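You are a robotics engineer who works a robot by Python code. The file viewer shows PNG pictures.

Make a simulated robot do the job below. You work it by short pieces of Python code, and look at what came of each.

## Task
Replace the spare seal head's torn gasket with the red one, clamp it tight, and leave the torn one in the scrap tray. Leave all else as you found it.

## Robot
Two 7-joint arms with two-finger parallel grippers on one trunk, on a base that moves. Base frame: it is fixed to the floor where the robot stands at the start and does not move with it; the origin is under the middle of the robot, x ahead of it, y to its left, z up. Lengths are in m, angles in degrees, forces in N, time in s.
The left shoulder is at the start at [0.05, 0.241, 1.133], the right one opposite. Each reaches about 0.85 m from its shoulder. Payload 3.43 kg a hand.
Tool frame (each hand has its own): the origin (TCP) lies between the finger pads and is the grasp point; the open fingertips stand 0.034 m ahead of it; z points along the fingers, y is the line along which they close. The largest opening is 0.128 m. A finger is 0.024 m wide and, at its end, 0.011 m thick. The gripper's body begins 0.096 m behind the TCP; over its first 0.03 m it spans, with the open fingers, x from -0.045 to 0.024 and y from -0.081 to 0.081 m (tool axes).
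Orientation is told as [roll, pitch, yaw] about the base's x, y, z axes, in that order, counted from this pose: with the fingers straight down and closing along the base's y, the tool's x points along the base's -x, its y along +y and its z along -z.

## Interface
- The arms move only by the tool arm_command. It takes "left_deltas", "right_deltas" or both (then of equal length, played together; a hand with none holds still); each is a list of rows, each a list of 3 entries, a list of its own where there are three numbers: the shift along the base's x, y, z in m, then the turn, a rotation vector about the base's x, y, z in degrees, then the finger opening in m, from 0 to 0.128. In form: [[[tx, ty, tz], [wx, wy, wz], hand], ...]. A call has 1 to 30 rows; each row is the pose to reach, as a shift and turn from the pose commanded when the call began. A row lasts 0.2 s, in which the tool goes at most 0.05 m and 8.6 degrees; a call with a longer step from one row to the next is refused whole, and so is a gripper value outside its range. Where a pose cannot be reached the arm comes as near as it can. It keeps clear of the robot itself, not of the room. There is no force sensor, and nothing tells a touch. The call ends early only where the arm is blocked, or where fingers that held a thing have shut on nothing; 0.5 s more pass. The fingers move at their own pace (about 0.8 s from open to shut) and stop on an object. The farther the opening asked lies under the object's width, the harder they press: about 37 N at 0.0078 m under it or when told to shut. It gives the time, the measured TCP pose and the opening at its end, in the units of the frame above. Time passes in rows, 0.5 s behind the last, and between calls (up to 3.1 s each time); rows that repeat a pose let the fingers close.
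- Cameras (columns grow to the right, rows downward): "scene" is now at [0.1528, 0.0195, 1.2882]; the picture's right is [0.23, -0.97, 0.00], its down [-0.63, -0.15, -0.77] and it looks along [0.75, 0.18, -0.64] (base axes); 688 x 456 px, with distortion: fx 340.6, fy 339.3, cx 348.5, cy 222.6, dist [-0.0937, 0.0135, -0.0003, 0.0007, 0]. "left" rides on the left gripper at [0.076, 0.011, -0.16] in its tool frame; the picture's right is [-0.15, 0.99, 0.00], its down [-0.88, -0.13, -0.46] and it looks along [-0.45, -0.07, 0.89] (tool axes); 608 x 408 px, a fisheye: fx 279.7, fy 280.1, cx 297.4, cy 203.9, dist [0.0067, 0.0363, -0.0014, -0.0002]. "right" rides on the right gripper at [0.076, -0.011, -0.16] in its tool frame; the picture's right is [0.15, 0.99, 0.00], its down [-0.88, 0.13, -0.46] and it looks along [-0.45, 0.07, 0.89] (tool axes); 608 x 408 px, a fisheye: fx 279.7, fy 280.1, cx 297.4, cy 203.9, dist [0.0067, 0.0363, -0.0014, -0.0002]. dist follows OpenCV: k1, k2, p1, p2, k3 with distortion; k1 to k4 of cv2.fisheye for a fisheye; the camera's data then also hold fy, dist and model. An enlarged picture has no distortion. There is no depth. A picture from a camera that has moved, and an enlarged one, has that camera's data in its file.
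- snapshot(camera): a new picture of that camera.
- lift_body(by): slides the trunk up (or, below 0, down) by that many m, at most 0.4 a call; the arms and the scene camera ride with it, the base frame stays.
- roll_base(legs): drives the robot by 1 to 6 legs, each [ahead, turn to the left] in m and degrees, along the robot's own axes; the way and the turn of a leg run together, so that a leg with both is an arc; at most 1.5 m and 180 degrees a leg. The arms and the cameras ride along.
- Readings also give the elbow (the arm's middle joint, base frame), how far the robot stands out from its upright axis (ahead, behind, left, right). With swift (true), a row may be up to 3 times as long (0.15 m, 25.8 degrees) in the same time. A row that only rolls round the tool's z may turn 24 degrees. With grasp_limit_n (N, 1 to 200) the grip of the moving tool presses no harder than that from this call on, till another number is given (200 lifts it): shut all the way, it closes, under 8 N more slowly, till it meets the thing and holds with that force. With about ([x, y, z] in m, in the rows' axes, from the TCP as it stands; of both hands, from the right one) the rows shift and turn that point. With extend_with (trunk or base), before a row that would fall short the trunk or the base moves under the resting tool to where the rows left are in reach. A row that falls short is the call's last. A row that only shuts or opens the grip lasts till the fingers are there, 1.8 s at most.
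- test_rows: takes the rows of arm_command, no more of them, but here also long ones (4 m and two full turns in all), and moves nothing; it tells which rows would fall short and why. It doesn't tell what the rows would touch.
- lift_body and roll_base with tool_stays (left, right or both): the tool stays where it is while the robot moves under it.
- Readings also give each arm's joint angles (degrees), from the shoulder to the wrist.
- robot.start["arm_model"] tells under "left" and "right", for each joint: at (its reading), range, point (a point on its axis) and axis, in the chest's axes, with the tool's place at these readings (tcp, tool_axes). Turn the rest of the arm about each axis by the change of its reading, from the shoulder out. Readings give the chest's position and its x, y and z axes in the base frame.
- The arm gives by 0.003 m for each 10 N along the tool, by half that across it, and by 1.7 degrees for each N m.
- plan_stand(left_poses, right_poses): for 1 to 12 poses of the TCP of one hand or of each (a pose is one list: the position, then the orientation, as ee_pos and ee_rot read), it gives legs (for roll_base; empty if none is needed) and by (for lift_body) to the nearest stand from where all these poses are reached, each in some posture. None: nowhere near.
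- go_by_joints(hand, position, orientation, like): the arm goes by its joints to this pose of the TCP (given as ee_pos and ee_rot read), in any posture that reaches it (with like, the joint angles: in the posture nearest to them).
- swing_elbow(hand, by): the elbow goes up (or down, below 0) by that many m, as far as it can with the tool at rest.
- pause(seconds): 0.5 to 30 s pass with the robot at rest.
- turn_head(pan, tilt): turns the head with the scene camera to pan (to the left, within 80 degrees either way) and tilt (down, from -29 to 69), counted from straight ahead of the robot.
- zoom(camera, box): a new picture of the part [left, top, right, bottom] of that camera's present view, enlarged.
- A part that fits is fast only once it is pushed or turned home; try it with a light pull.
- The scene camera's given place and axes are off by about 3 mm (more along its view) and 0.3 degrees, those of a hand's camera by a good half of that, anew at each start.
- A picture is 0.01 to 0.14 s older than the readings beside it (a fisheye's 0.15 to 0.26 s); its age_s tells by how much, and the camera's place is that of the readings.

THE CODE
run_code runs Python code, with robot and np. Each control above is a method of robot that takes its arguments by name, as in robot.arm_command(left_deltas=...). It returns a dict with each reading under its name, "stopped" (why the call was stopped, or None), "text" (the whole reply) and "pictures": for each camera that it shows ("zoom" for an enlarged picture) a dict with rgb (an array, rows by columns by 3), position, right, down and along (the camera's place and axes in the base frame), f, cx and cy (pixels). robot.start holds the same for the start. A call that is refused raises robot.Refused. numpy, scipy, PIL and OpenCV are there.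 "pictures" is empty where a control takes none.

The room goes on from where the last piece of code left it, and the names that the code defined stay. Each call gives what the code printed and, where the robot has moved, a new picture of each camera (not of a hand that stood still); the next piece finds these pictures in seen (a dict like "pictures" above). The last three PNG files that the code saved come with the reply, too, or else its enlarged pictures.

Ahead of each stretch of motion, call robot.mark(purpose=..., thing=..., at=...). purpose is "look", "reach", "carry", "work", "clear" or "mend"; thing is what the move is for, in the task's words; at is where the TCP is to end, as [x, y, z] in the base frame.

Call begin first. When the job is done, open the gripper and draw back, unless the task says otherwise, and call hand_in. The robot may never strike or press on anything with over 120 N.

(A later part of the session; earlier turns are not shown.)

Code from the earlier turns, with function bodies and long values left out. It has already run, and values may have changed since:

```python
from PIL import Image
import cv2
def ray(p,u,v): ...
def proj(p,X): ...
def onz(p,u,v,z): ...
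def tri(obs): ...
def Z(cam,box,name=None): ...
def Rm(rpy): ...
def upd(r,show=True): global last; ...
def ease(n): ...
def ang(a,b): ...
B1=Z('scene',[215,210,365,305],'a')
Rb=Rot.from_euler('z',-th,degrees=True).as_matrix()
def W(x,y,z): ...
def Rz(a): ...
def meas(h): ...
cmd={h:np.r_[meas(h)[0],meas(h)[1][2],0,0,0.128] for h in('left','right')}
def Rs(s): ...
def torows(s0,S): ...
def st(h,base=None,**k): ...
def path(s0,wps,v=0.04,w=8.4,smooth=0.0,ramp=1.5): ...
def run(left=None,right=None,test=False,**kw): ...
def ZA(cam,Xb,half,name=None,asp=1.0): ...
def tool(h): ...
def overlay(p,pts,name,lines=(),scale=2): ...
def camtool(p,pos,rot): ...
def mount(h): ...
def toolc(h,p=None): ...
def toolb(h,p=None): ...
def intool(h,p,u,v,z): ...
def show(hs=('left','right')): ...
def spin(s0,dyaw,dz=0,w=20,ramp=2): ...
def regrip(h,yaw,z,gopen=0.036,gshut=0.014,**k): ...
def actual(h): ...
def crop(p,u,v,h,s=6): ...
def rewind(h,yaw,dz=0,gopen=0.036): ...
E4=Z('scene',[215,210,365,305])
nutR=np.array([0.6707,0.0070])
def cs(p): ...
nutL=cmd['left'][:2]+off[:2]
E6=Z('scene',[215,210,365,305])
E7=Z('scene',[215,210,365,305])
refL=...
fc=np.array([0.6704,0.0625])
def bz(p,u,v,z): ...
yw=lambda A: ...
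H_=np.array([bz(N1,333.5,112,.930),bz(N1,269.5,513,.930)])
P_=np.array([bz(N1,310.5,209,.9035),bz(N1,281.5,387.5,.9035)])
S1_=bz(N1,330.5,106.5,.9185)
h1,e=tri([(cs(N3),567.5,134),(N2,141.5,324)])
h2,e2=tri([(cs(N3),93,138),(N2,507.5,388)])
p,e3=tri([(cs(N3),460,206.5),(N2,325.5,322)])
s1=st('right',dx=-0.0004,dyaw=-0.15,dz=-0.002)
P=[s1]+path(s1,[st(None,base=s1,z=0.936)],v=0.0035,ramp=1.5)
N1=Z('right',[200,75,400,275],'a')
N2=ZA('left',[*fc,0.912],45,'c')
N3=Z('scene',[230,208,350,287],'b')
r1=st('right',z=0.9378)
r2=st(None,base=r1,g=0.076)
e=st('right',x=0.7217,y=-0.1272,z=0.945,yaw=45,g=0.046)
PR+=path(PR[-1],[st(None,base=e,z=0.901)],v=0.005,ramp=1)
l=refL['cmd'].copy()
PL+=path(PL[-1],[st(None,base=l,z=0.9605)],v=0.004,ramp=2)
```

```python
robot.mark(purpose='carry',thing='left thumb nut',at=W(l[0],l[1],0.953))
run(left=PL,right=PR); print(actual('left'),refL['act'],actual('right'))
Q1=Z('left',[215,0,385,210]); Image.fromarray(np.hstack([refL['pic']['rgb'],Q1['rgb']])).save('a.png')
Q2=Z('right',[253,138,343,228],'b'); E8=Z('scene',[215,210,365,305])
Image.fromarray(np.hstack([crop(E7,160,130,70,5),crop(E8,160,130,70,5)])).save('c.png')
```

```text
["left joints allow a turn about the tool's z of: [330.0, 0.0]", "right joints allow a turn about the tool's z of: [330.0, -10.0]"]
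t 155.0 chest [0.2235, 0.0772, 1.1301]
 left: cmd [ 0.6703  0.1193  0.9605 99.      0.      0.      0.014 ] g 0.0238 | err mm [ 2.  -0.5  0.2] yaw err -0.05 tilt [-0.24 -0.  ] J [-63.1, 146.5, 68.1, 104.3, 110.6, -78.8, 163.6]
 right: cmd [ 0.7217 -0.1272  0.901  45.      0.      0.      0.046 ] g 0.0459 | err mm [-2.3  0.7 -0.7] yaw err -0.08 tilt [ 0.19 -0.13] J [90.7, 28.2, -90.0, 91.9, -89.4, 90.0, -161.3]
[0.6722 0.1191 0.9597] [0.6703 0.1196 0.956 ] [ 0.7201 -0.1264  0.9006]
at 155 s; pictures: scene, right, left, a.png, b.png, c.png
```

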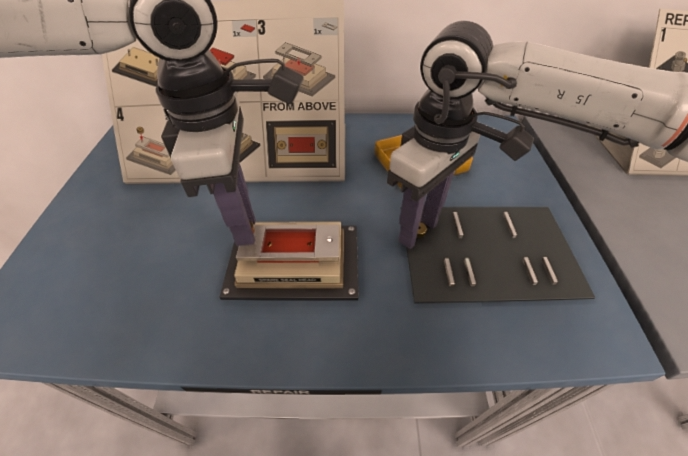

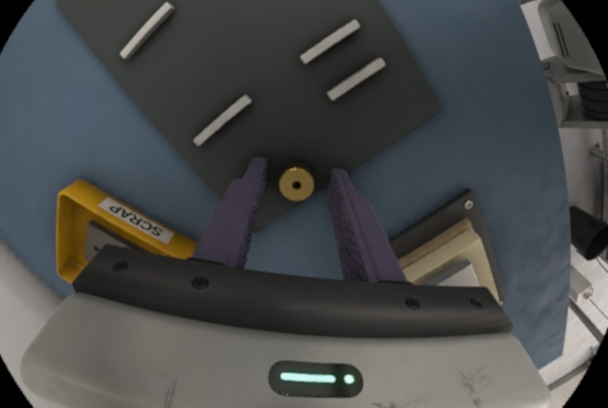

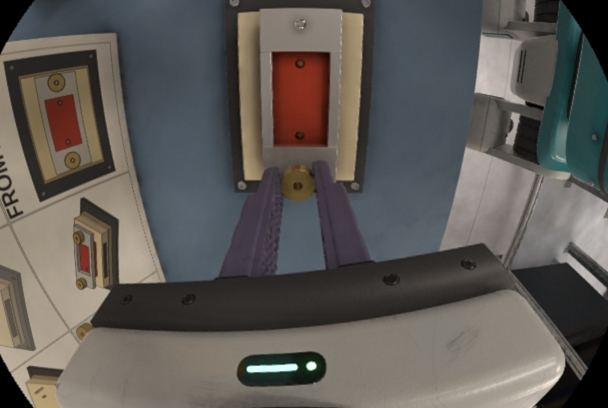

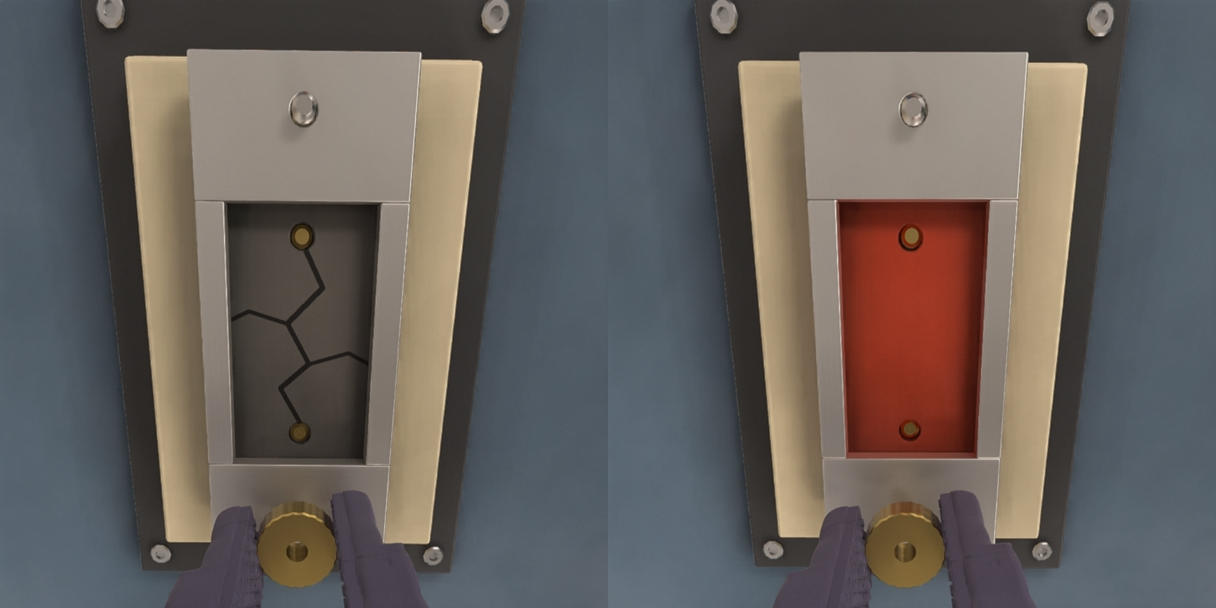

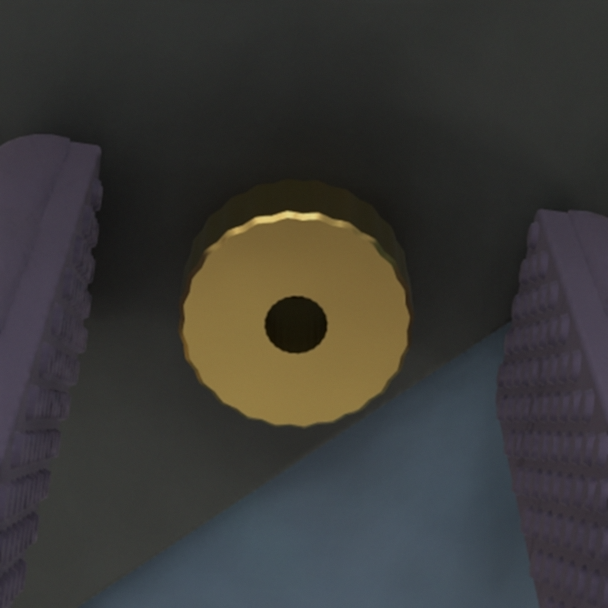

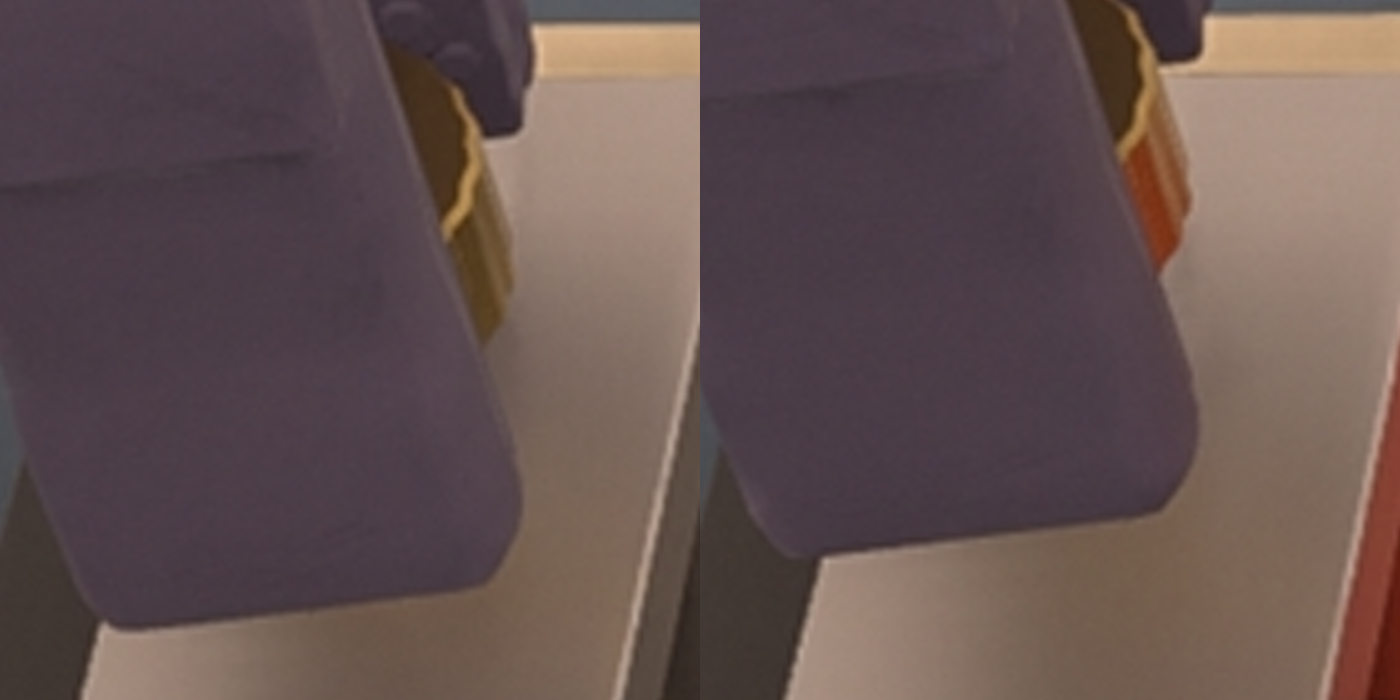

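```python
def studpos(h,p,near,far,z):
    a=intool(h,p,*near,z); b=intool(h,p,*far,z); return a+0.5*(a-b),np.linalg.norm(a-b)
print('ref',studpos('left',refL['pic'],(300,432),(302,236.5),0.956-.9035),intool('left',refL['pic'],297,551,.0215))
sp,dd=studpos('left',Q1,(302,428.5),(303.5,236),0.9605-.9035); nt=intool('left',Q1,297,551,.0215); print('now',sp,dd,nt)
T,R=toolc('left'); print('shift',Rb@R@(sp-nt))
q=intool('right',Q2,296,324,0.0212); T,R=toolc('right'); print(q,Rb@R@(q-np.array([.0005,.0007,0])))
```

```text
ref (array([-0.0009,  0.0012,  0.0525]), np.float64(0.05553118733240822)) [-0.0014  0.0003  0.0215]
now [-0.001  0.002  0.057] 0.055685192609653836 [-0.0014  0.0003  0.0215]
shift [-0.0016 -0.0008 -0.0355]
[-0.0014 -0.0005  0.0212] [ 0.0022  0.0006 -0.0212]
at 155 s; pictures: none, as the robot has not moved
```

```python
s1=st('left',dx=-0.0014,dy=-0.0006,dz=-0.0015)
PL=[s1]+path(s1,[st(None,base=s1,z=0.9505)],v=0.0025,ramp=1)
r1=st('right',dx=0.002,dy=0.0005,g=0.036)
run(left=PL,right=[r1,st(None,base=r1,g=0.014)]); print(actual('left'),actual('right'))
Q1=Z('left',[215,0,385,210],'a'); Q2=Z('right',[253,138,343,228],'b'); E9=Z('scene',[215,210,365,305])
Image.fromarray(np.hstack([crop(E6,160,130,70,5),crop(E9,160,130,70,5)])).save('c.png')
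```

```text
["left joints allow a turn about the tool's z of: [330.0, 0.0]", "right joints allow a turn about the tool's z of: [330.0, -10.0]"]
t 157.1 chest [0.223, 0.0766, 1.1317]
 left: cmd [ 0.6689  0.1187  0.9505 99.      0.      0.      0.014 ] g 0.0238 | err mm [ 0.6 -0.4  2.4] yaw err -0.12 tilt [-0.08  0.23] J [-64.5, 146.6, 68.4, 104.8, 109.2, -78.5, 164.3]
 right: cmd [ 0.7237 -0.1267  0.901  45.      0.      0.      0.014 ] g 0.0235 | err mm [-1.1  1.4  0.3] yaw err -0.07 tilt [ 0.2  -0.19] J [90.6, 27.8, -90.1, 90.9, -89.5, 90.0, -161.9]
[0.6697 0.1186 0.9527] [ 0.723  -0.1255  0.9013]
at 157 s; pictures: scene, right, left, a.png, b.png, c.png
```

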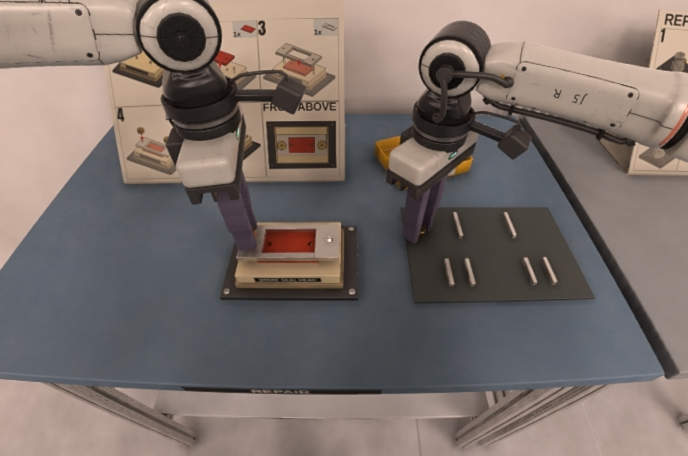

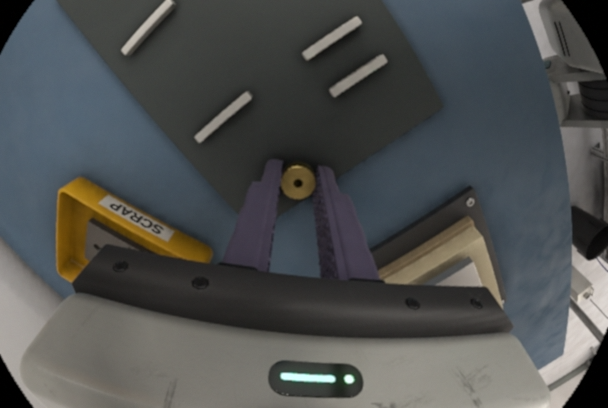

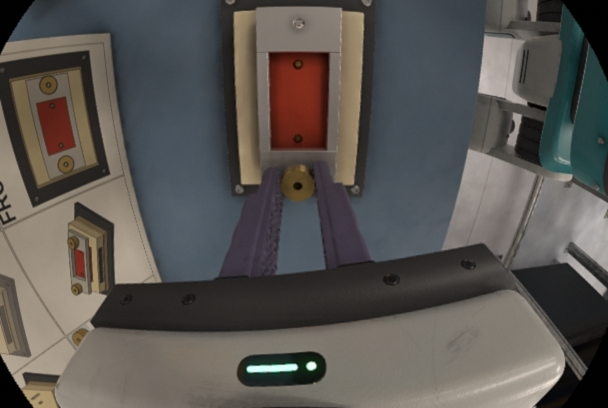

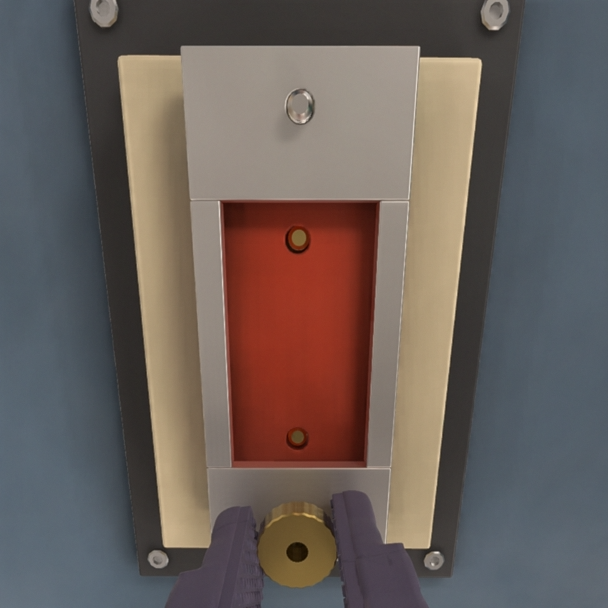

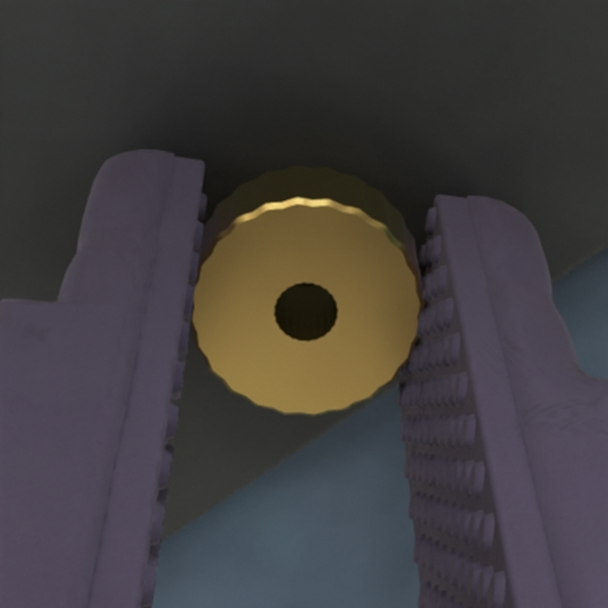

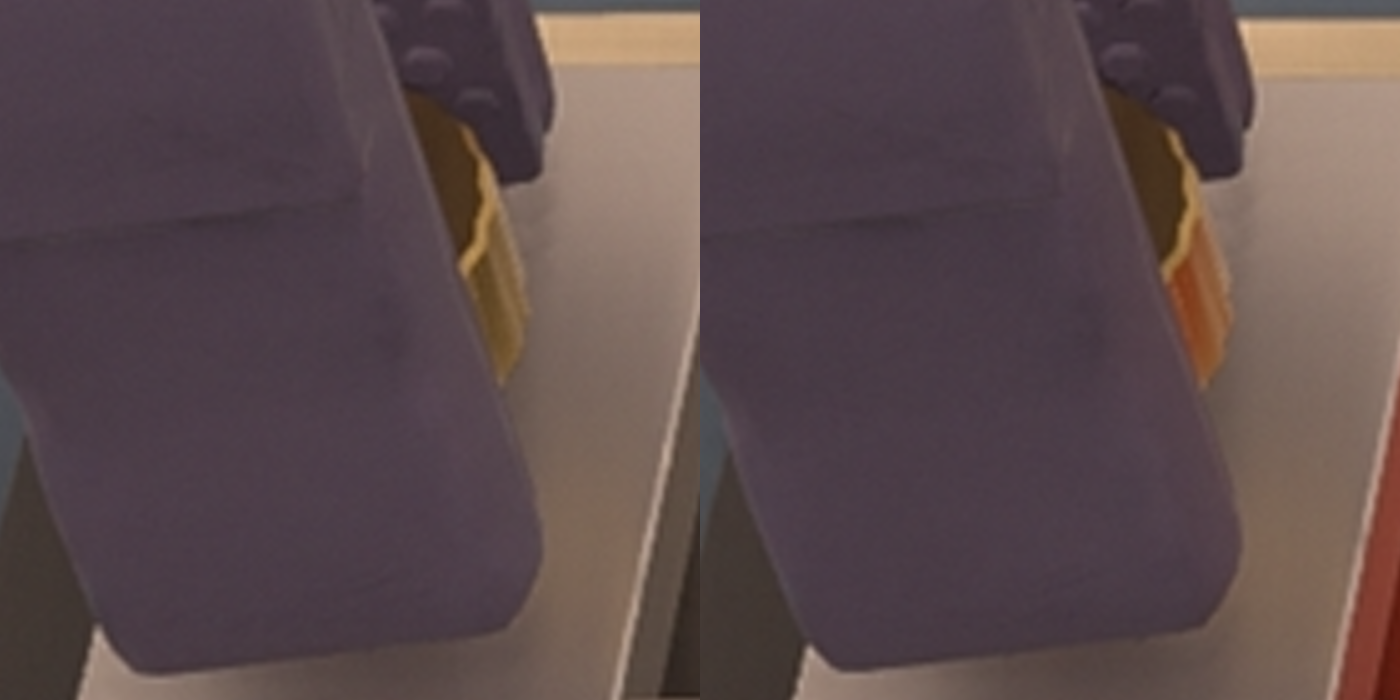

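```python
robot.mark(purpose='work',thing='left thumb nut',at=W(*nutL,0.949))
K0=Z('left',[253,140,343,230])
run(left=spin(cmd['left'],-328,-0.0009,w=18)); print(actual('left'))
K1=Z('left',[253,140,343,230],'a'); E10=Z('scene',[215,210,365,305],'b')
def holes(ps,name,c=(304,316)):
    im=np.hstack([cv2.resize(crop(p,c[0],c[1],50),(360,360)) for p in ps]).astype(float); Image.fromarray(np.clip(255*(im/160)**.7,0,255).astype(np.uint8)).save(name+'.png')
holes([K0,K1],'c')
```

```text
["left joints allow a turn about the tool's z of: [10.0, -330.0]"]
t 161.6 chest [0.2234, 0.0766, 1.1318]
 left: cmd [   0.6689    0.1187    0.9496 -229.        0.        0.        0.014 ] g 0.0238 | err mm [1.6 0.6 0.7] yaw err 0.47 tilt [ 0.07 -0.18] J [-64.7, 146.4, 68.6, 105.3, 108.5, -78.4, -162.6]
[0.6707 0.1197 0.9502]
at 162 s; pictures: scene, left, a.png, b.png, c.png
```

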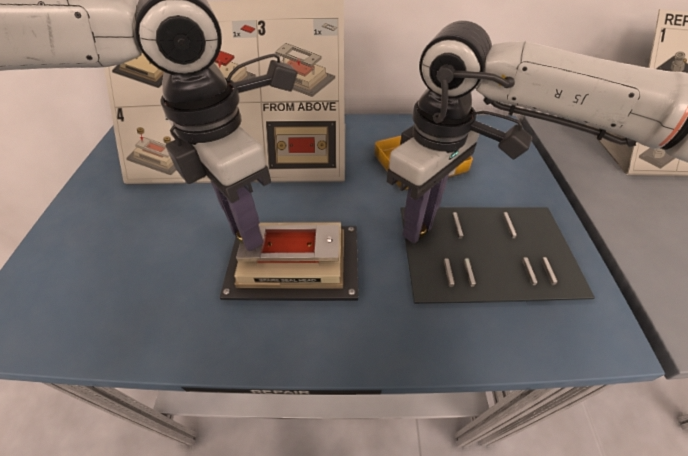

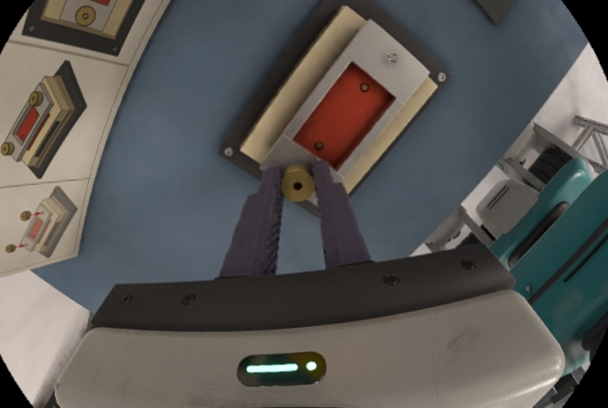

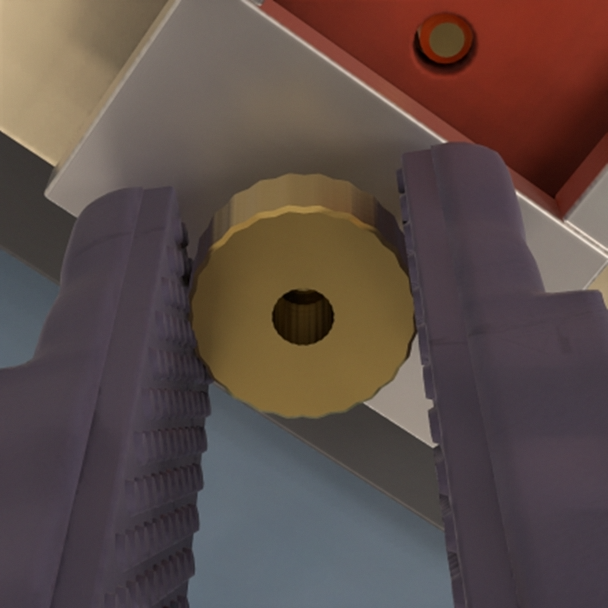

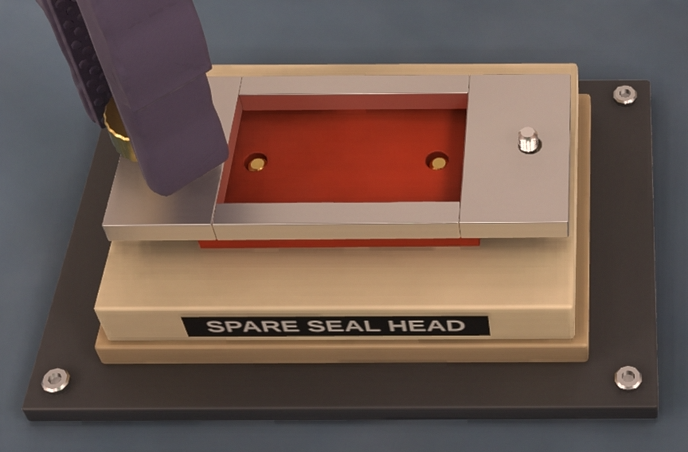

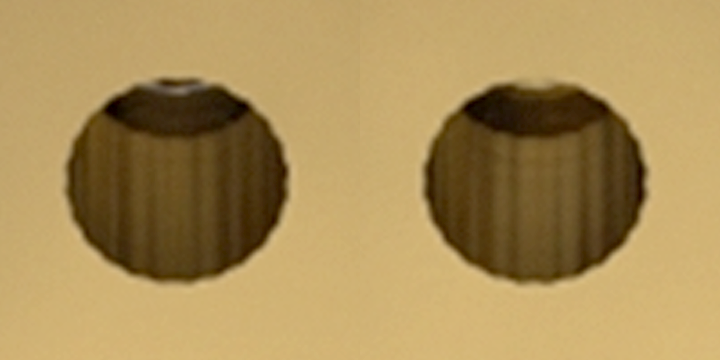

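```python
KS=[K0,K1]
for k in range(2):
    P=rewind('left',99,0.0018 if k==0 else 0)
    if k==0: P=[st(None,base=p,dx=0.0007,dy=0.0005) for p in P]
    run(left=P)
    s=st('left',g=0.014)
    run(left=[s]+spin(s,-328,-0.0009)); print(actual('left'))
    KS.append(Z('left',[253,140,343,230],'a'))
E10=Z('scene',[215,210,365,305],'b'); holes(KS,'c')
```

```text
["left joints allow a turn about the tool's z of: [330.0, 0.0]"]
t 165.4 chest [0.2237, 0.0782, 1.1326]
 left: cmd [ 0.6696  0.1192  0.9514 99.      0.      0.      0.036 ] g 0.0358 | err mm [ 2.6  0.1 -1.8] yaw err 0.48 tilt [0.21 0.08] J [-64.6, 147.0, 68.3, 104.7, 109.0, -78.5, 165.2]
["left joints allow a turn about the tool's z of: [10.0, -330.0]"]
t 170.2 chest [0.2231, 0.0771, 1.1345]
 left: cmd [   0.6696    0.1192    0.9505 -229.        0.        0.        0.014 ] g 0.0235 | err mm [ 1.6 -1.4 -0.8] yaw err 0.06 tilt [-0.08 -0.13] J [-65.3, 146.5, 68.9, 105.0, 108.2, -78.5, -163.2]
[0.6714 0.1181 0.9495]
["left joints allow a turn about the tool's z of: [330.0, 0.0]"]
t 174.2 chest [0.2242, 0.0769, 1.1326]
 left: cmd [ 0.6696  0.1192  0.9505 99.      0.      0.      0.036 ] g 0.0364 | err mm [ 2.3 -0.8 -0.9] yaw err 0.36 tilt [0.14 0.21] J [-64.2, 146.8, 67.7, 105.0, 109.3, -78.0, 164.8]
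["left joints allow a turn about the tool's z of: [10.0, -330.0]"]
t 179.0 chest [0.2241, 0.0767, 1.1328]
 left: cmd [   0.6696    0.1192    0.9496 -229.        0.        0.        0.014 ] g 0.0231 | err mm [ 0.4 -0.8 -1.3] yaw err 0.12 tilt [-0.14 -0.06] J [-65.9, 146.0, 69.6, 105.2, 107.8, -79.0, -162.9]
[0.6707 0.1189 0.9477]
at 179 s; pictures: scene, a.png, b.png, c.png
```

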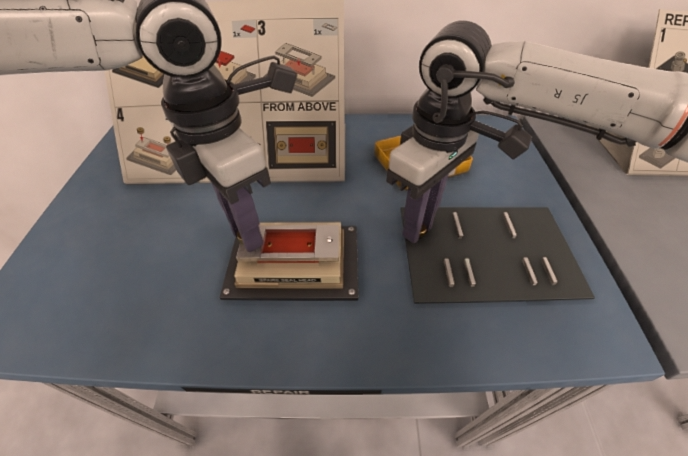

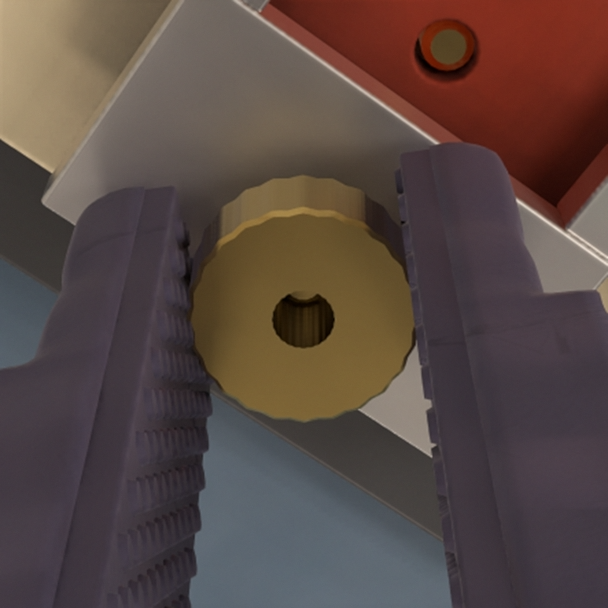

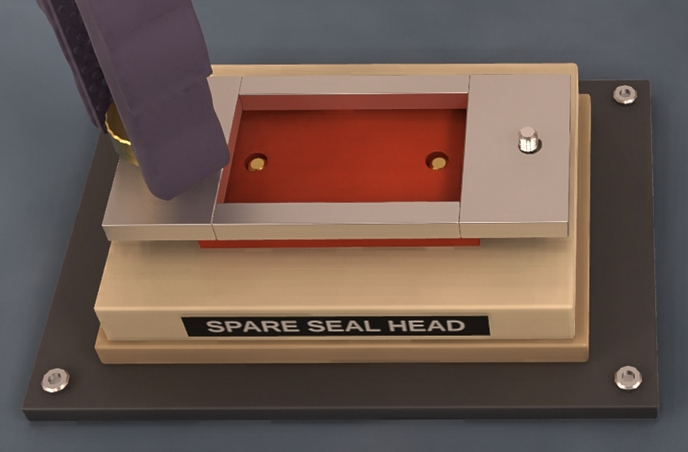

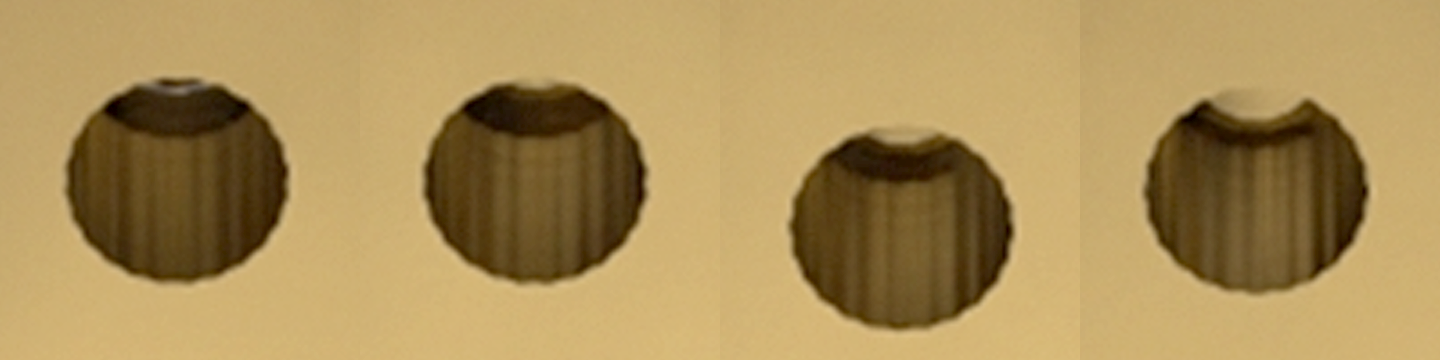

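```python
run(left=rewind('left',99,0.001))
s=st('left',g=0.014)
run(left=[s]+spin(s,-328,-0.0009)); print(actual('left'))
KS.append(Z('left',[253,140,343,230],'a'))
E10=Z('scene',[215,210,365,305],'b'); holes(KS[1:],'c')
```

```text
["left joints allow a turn about the tool's z of: [330.0, 0.0]"]
t 182.9 chest [0.2237, 0.0764, 1.1315]
 left: cmd [ 0.6696  0.1192  0.9506 99.      0.      0.      0.036 ] g 0.0363 | err mm [ 1.3 -0.2 -1. ] yaw err 0.29 tilt [0.14 0.27] J [-64.0, 146.9, 67.6, 104.9, 109.5, -78.0, 164.8]
["left joints allow a turn about the tool's z of: [10.0, -330.0]"]
t 187.7 chest [0.2235, 0.0764, 1.1315]
 left: cmd [   0.6696    0.1192    0.9497 -229.        0.        0.        0.014 ] g 0.0231 | err mm [ 1.9  0.2 -1.4] yaw err 0.25 tilt [0.33 0.03] J [-65.8, 146.4, 69.7, 105.0, 107.9, -79.4, -162.7]
[0.6715 0.1193 0.9488]
at 188 s; pictures: scene, a.png, b.png, c.png
```

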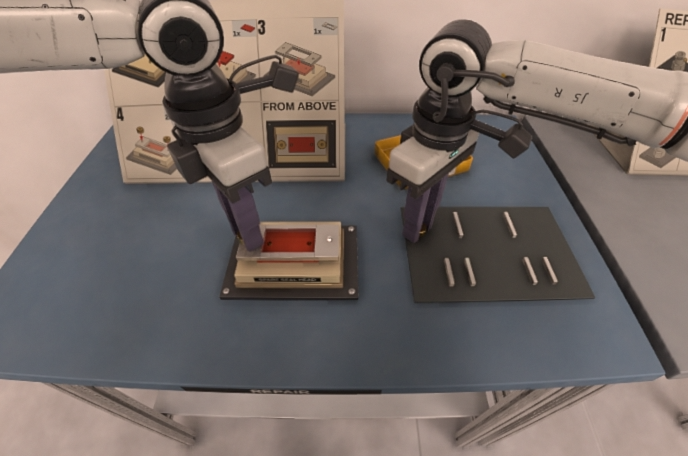

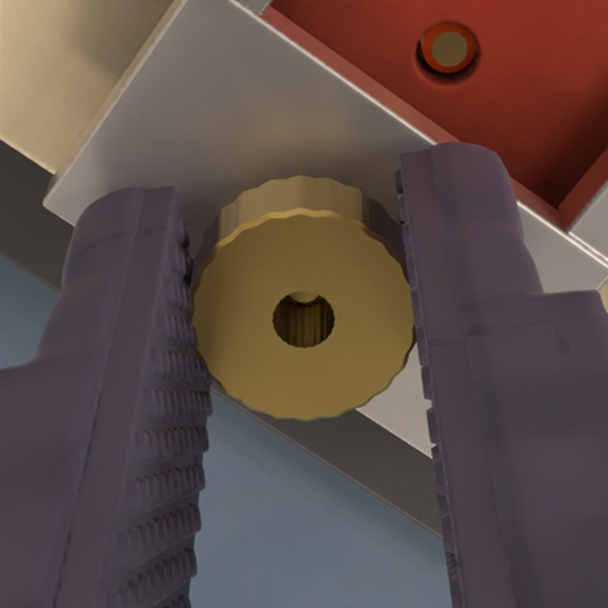

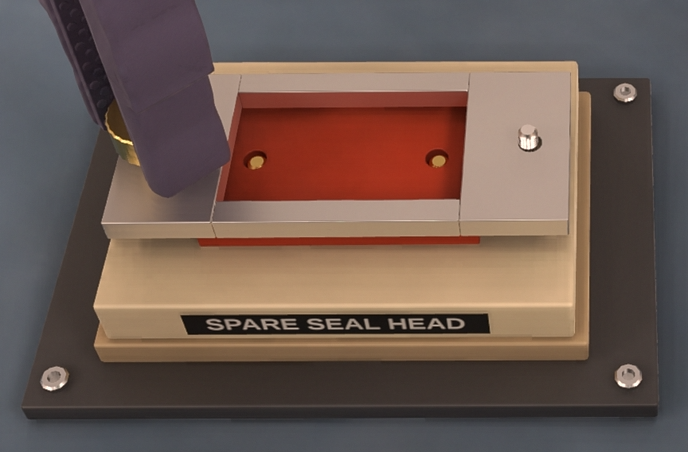

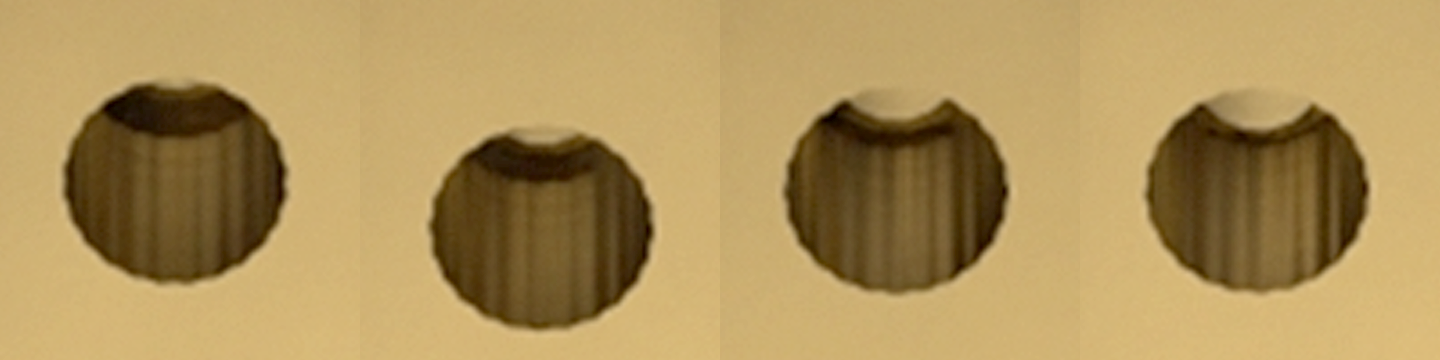

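```python
run(left=rewind('left',99,0.0003)+[st('left',yaw=99,dz=0.0003,g=0.014)])
KA=Z('left',[253,140,343,230])
run(left=spin(cmd['left'],-245,-0.0008,w=16,ramp=3)); print(actual('left'),meas('left'))
KB=Z('left',[253,140,343,230]); Image.fromarray(np.hstack([KA['rgb'],KB['rgb']])).save('a.png')
E10=Z('scene',[215,210,365,305],'b'); holes([KS[-1],KA,KB],'c')
```

```text
["left joints allow a turn about the tool's z of: [330.0, 0.0]"]
t 192.6 chest [0.2235, 0.077, 1.133]
 left: cmd [ 0.6696  0.1192  0.95   99.      0.      0.      0.014 ] g 0.0232 | err mm [ 0.1  0.5 -1.8] yaw err 0.25 tilt [0.15 0.13] J [-63.9, 146.9, 67.2, 105.1, 109.3, -77.5, 164.8]
["left joints allow a turn about the tool's z of: [90.0, -250.0]"]
t 196.7 chest [0.2235, 0.0772, 1.133]
 left: cmd [   0.6696    0.1192    0.9492 -146.        0.        0.        0.014 ] g 0.0232 | err mm [ 0.1  0.5 -1.6] yaw err 0.04 tilt [0.1 0.1] J [-64.8, 146.5, 68.1, 105.0, 108.6, -78.2, -80.3]
[0.6709 0.1195 0.9475] (array([0.672 , 0.1192, 0.9473]), array([  -0.2,    0.1, -146. ]))
at 197 s; pictures: scene, left, a.png, b.png, c.png
```

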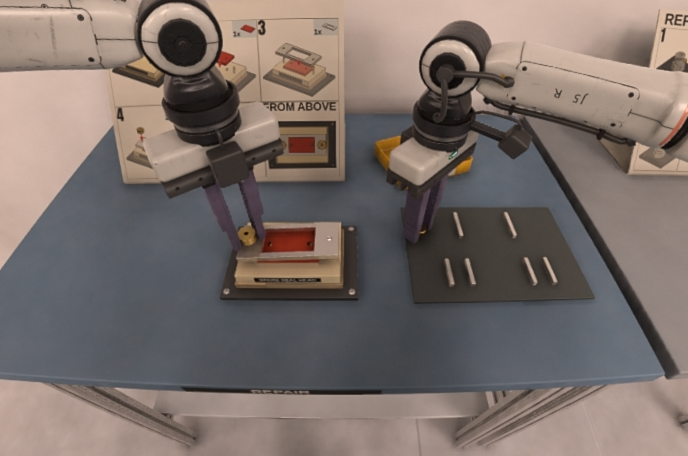

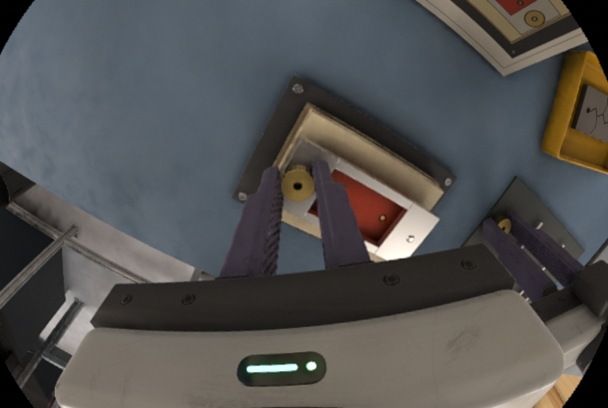

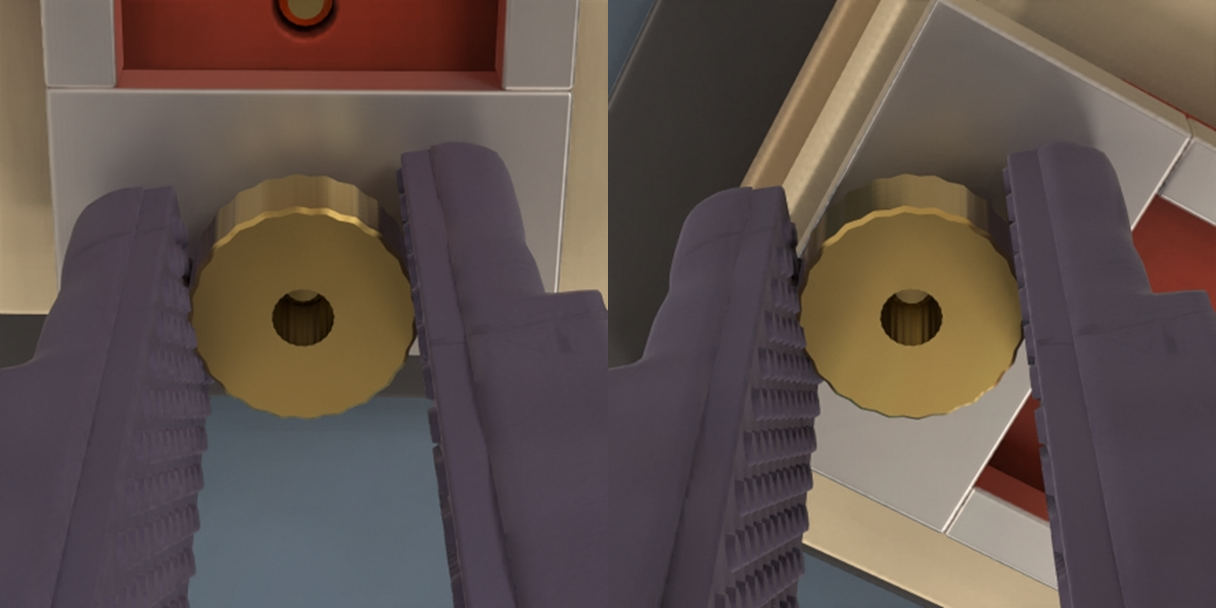

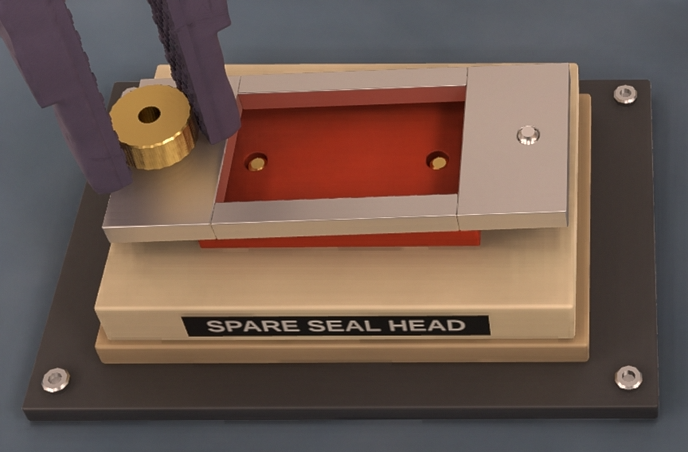

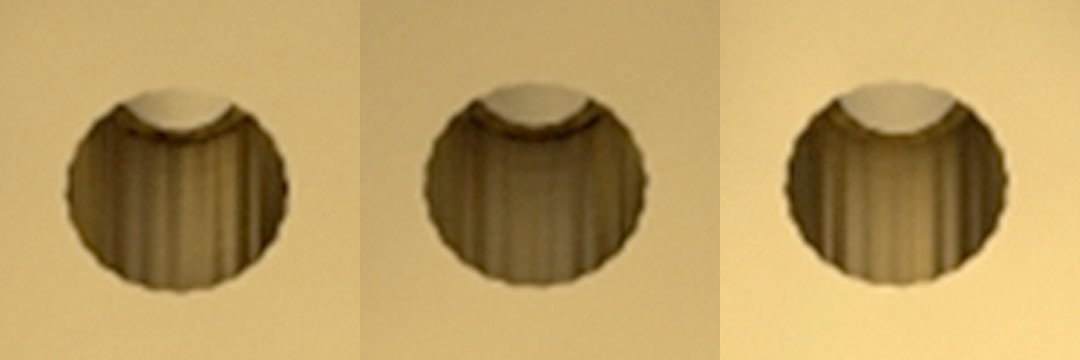

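```python
Etilt=E10
robot.mark(purpose='mend',thing='left thumb nut',at=W(*nutL,0.949))
run(left=spin(cmd['left'],110,0.0003,w=16,ramp=2)); print(actual('left'),meas('left'))
KC=Z('left',[253,140,343,230])
E11=Z('scene',[215,210,365,305],'b'); holes([KB,KC],'c')
Image.fromarray(np.vstack([np.hstack([crop(p,150,160,90,2.5) for p in(B1,Etilt,E11)]),np.hstack([crop(p,530,160,90,2.5) for p in(B1,Etilt,E11)])])).save('a.png')
```

```text
["left joints allow a turn about the tool's z of: [200.0, -140.0]"]
t 198.8 chest [0.2233, 0.0771, 1.1332]
 left: cmd [  0.6696   0.1192   0.9495 -36.       0.       0.       0.014 ] g 0.0232 | err mm [ 0.5  1.2 -1.8] yaw err -0.24 tilt [0.38 0.35] J [-63.5, 147.1, 66.5, 105.0, 109.7, -77.3, 29.0]
[0.67   0.1201 0.9482] (array([0.6699, 0.1198, 0.9487]), array([  0.1,   0.4, -36.3]))
at 199 s; pictures: scene, left, b.png, c.png, a.png
```

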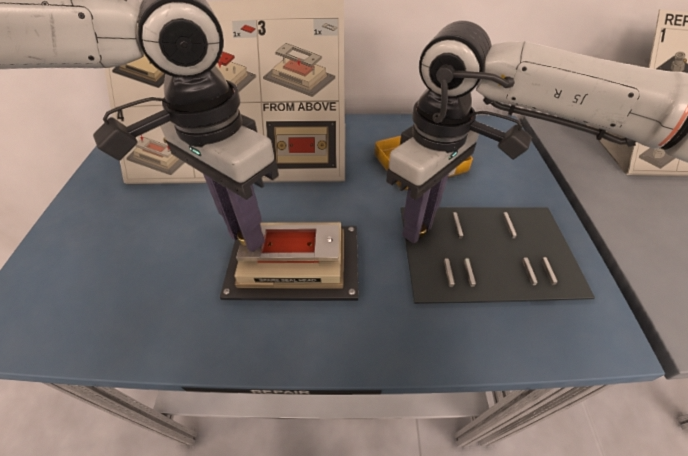

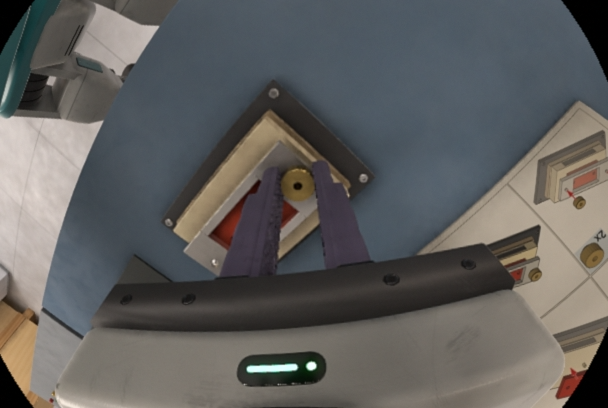

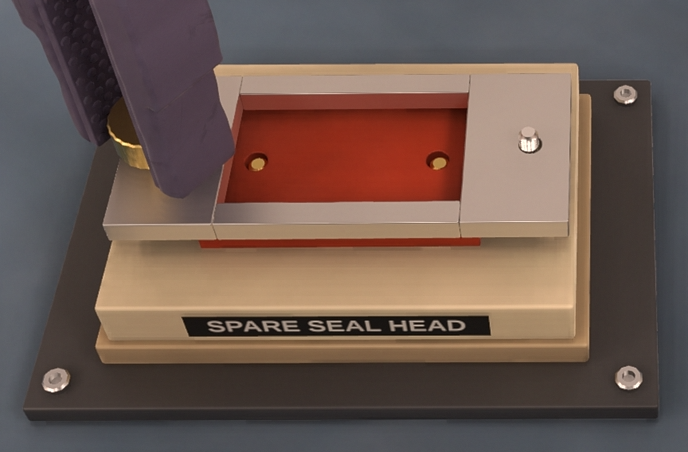

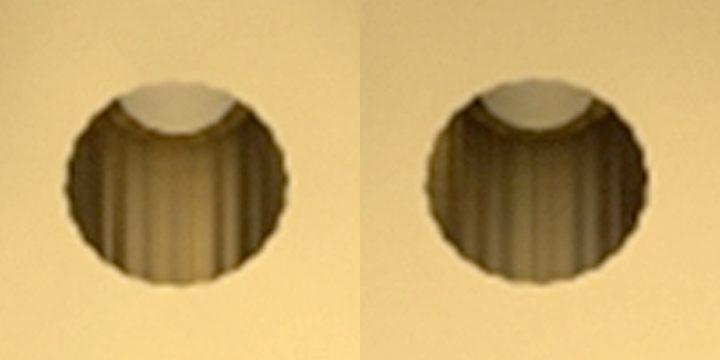

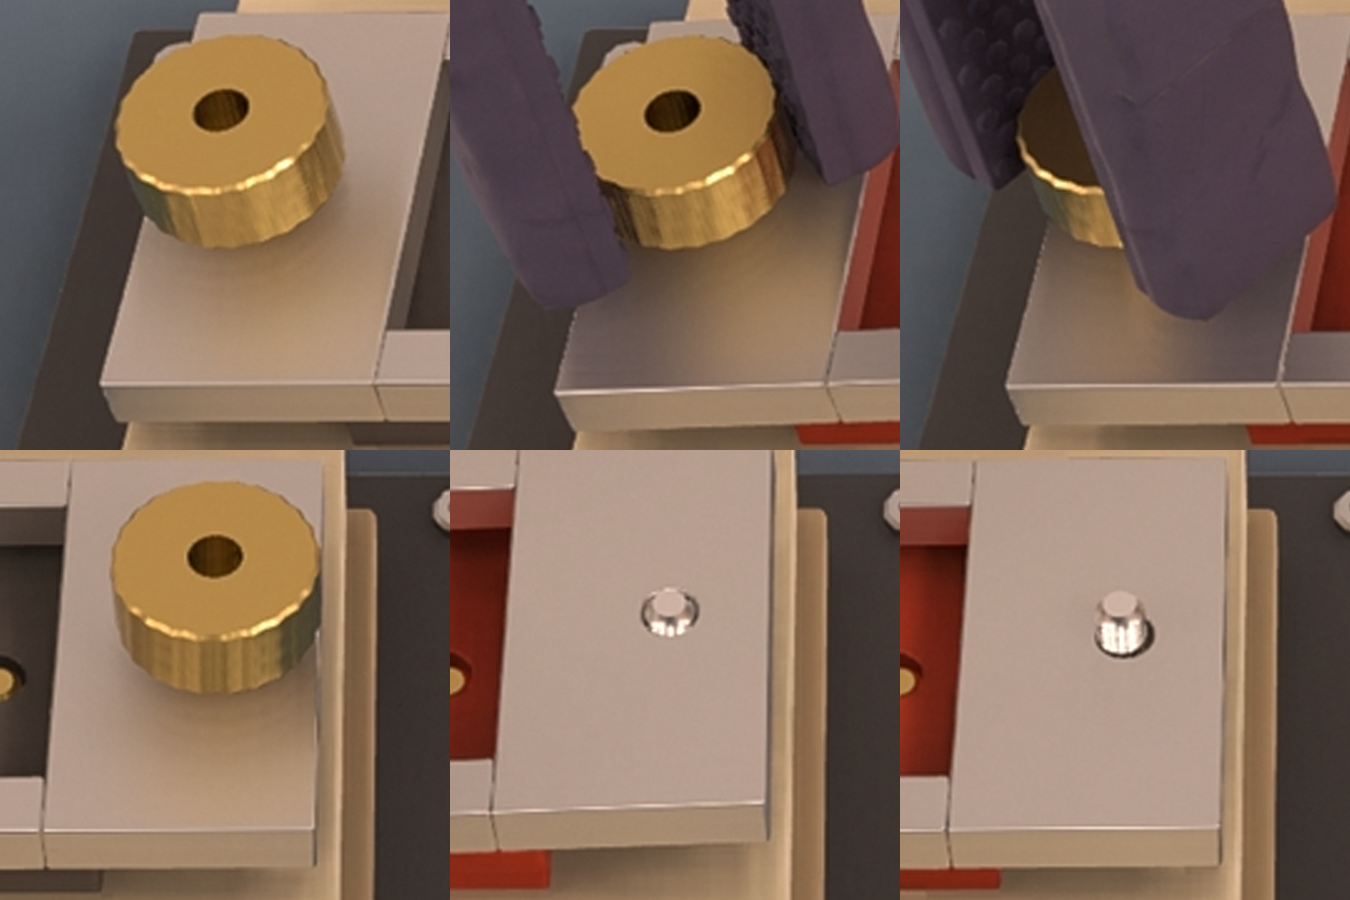

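```python
l2=st('left',g=0.044)
robot.mark(purpose='clear',thing='left thumb nut',at=W(*l2[:3]))
run(left=[l2])
PL=path(l2,[st('left',z=0.985),st('left',x=0.64,y=0.31,z=1.0,yaw=20)],v=0.028,smooth=0.5,ramp=2)
e=st('right',x=0.671,y=0.0062,z=0.99,yaw=57)
PR=path(cmd['right'],[st('right',z=0.95),st('right',x=0.705,y=-0.085,z=0.99,yaw=48),e,st(None,base=e,z=0.97)],v=0.022,smooth=0.6,ramp=2)
PR+=path(PR[-1],[st(None,base=e,z=0.961)],v=0.004,ramp=2)
print(len(PL),len(PR),[round(float(a[1]-b[1]),2) for a,b in zip(PL,PR)])
robot.mark(purpose='carry',thing='right thumb nut',at=W(*nutR,0.953))
run(left=PL,right=PR); print(actual('right'))
Q1=Z('right',[225,130,385,290],'a'); Q3=ZA('left',[.67,.04,0.92],45,'b'); E12=Z('scene',[215,210,365,305])
Image.fromarray(np.hstack([crop(E4,526,110,70,5),crop(E12,526,110,70,5)])).save('c.png')
```

```text
["left joints allow a turn about the tool's z of: [200.0, -140.0]"]
t 199.7 chest [0.2237, 0.0771, 1.1332]
 left: cmd [  0.6696   0.1192   0.9495 -36.       0.       0.       0.044 ] g 0.0441 | err mm [ 0.7 -0.9 -1.5] yaw err 0.22 tilt [-0.2  -0.21] J [-63.4, 146.7, 66.5, 105.7, 109.4, -76.6, 29.8]
11 17 [0.25, 0.25, 0.26, 0.28, 0.29, 0.29, 0.3, 0.3, 0.31, 0.3, 0.3]
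["left joints allow a turn about the tool's z of: [230.0, -110.0]", "right joints allow a turn about the tool's z of: [360.0, -10.0]"]
t 203.2 chest [0.2237, 0.0771, 1.1326]
 left: cmd [ 0.64   0.31   1.    20.     0.     0.     0.044] g 0.0441 | err mm [ 0.9 -0.7 -1. ] yaw err -0.04 tilt [-0.04 -0.1 ] J [-43.9, 117.2, 53.0, 111.0, 110.0, -88.3, 61.3]
 right: cmd [ 0.671   0.0062  0.961  57.      0.      0.      0.014 ] g 0.0235 | err mm [-1.3 -0.7 -0.9] yaw err 0.01 tilt [0.04 0.1 ] J [96.9, 8.2, -86.8, 86.6, -83.3, 94.6, -158.2]
[0.6699 0.0067 0.9603]
at 203 s; pictures: scene, right, left, a.png, b.png, c.png
```

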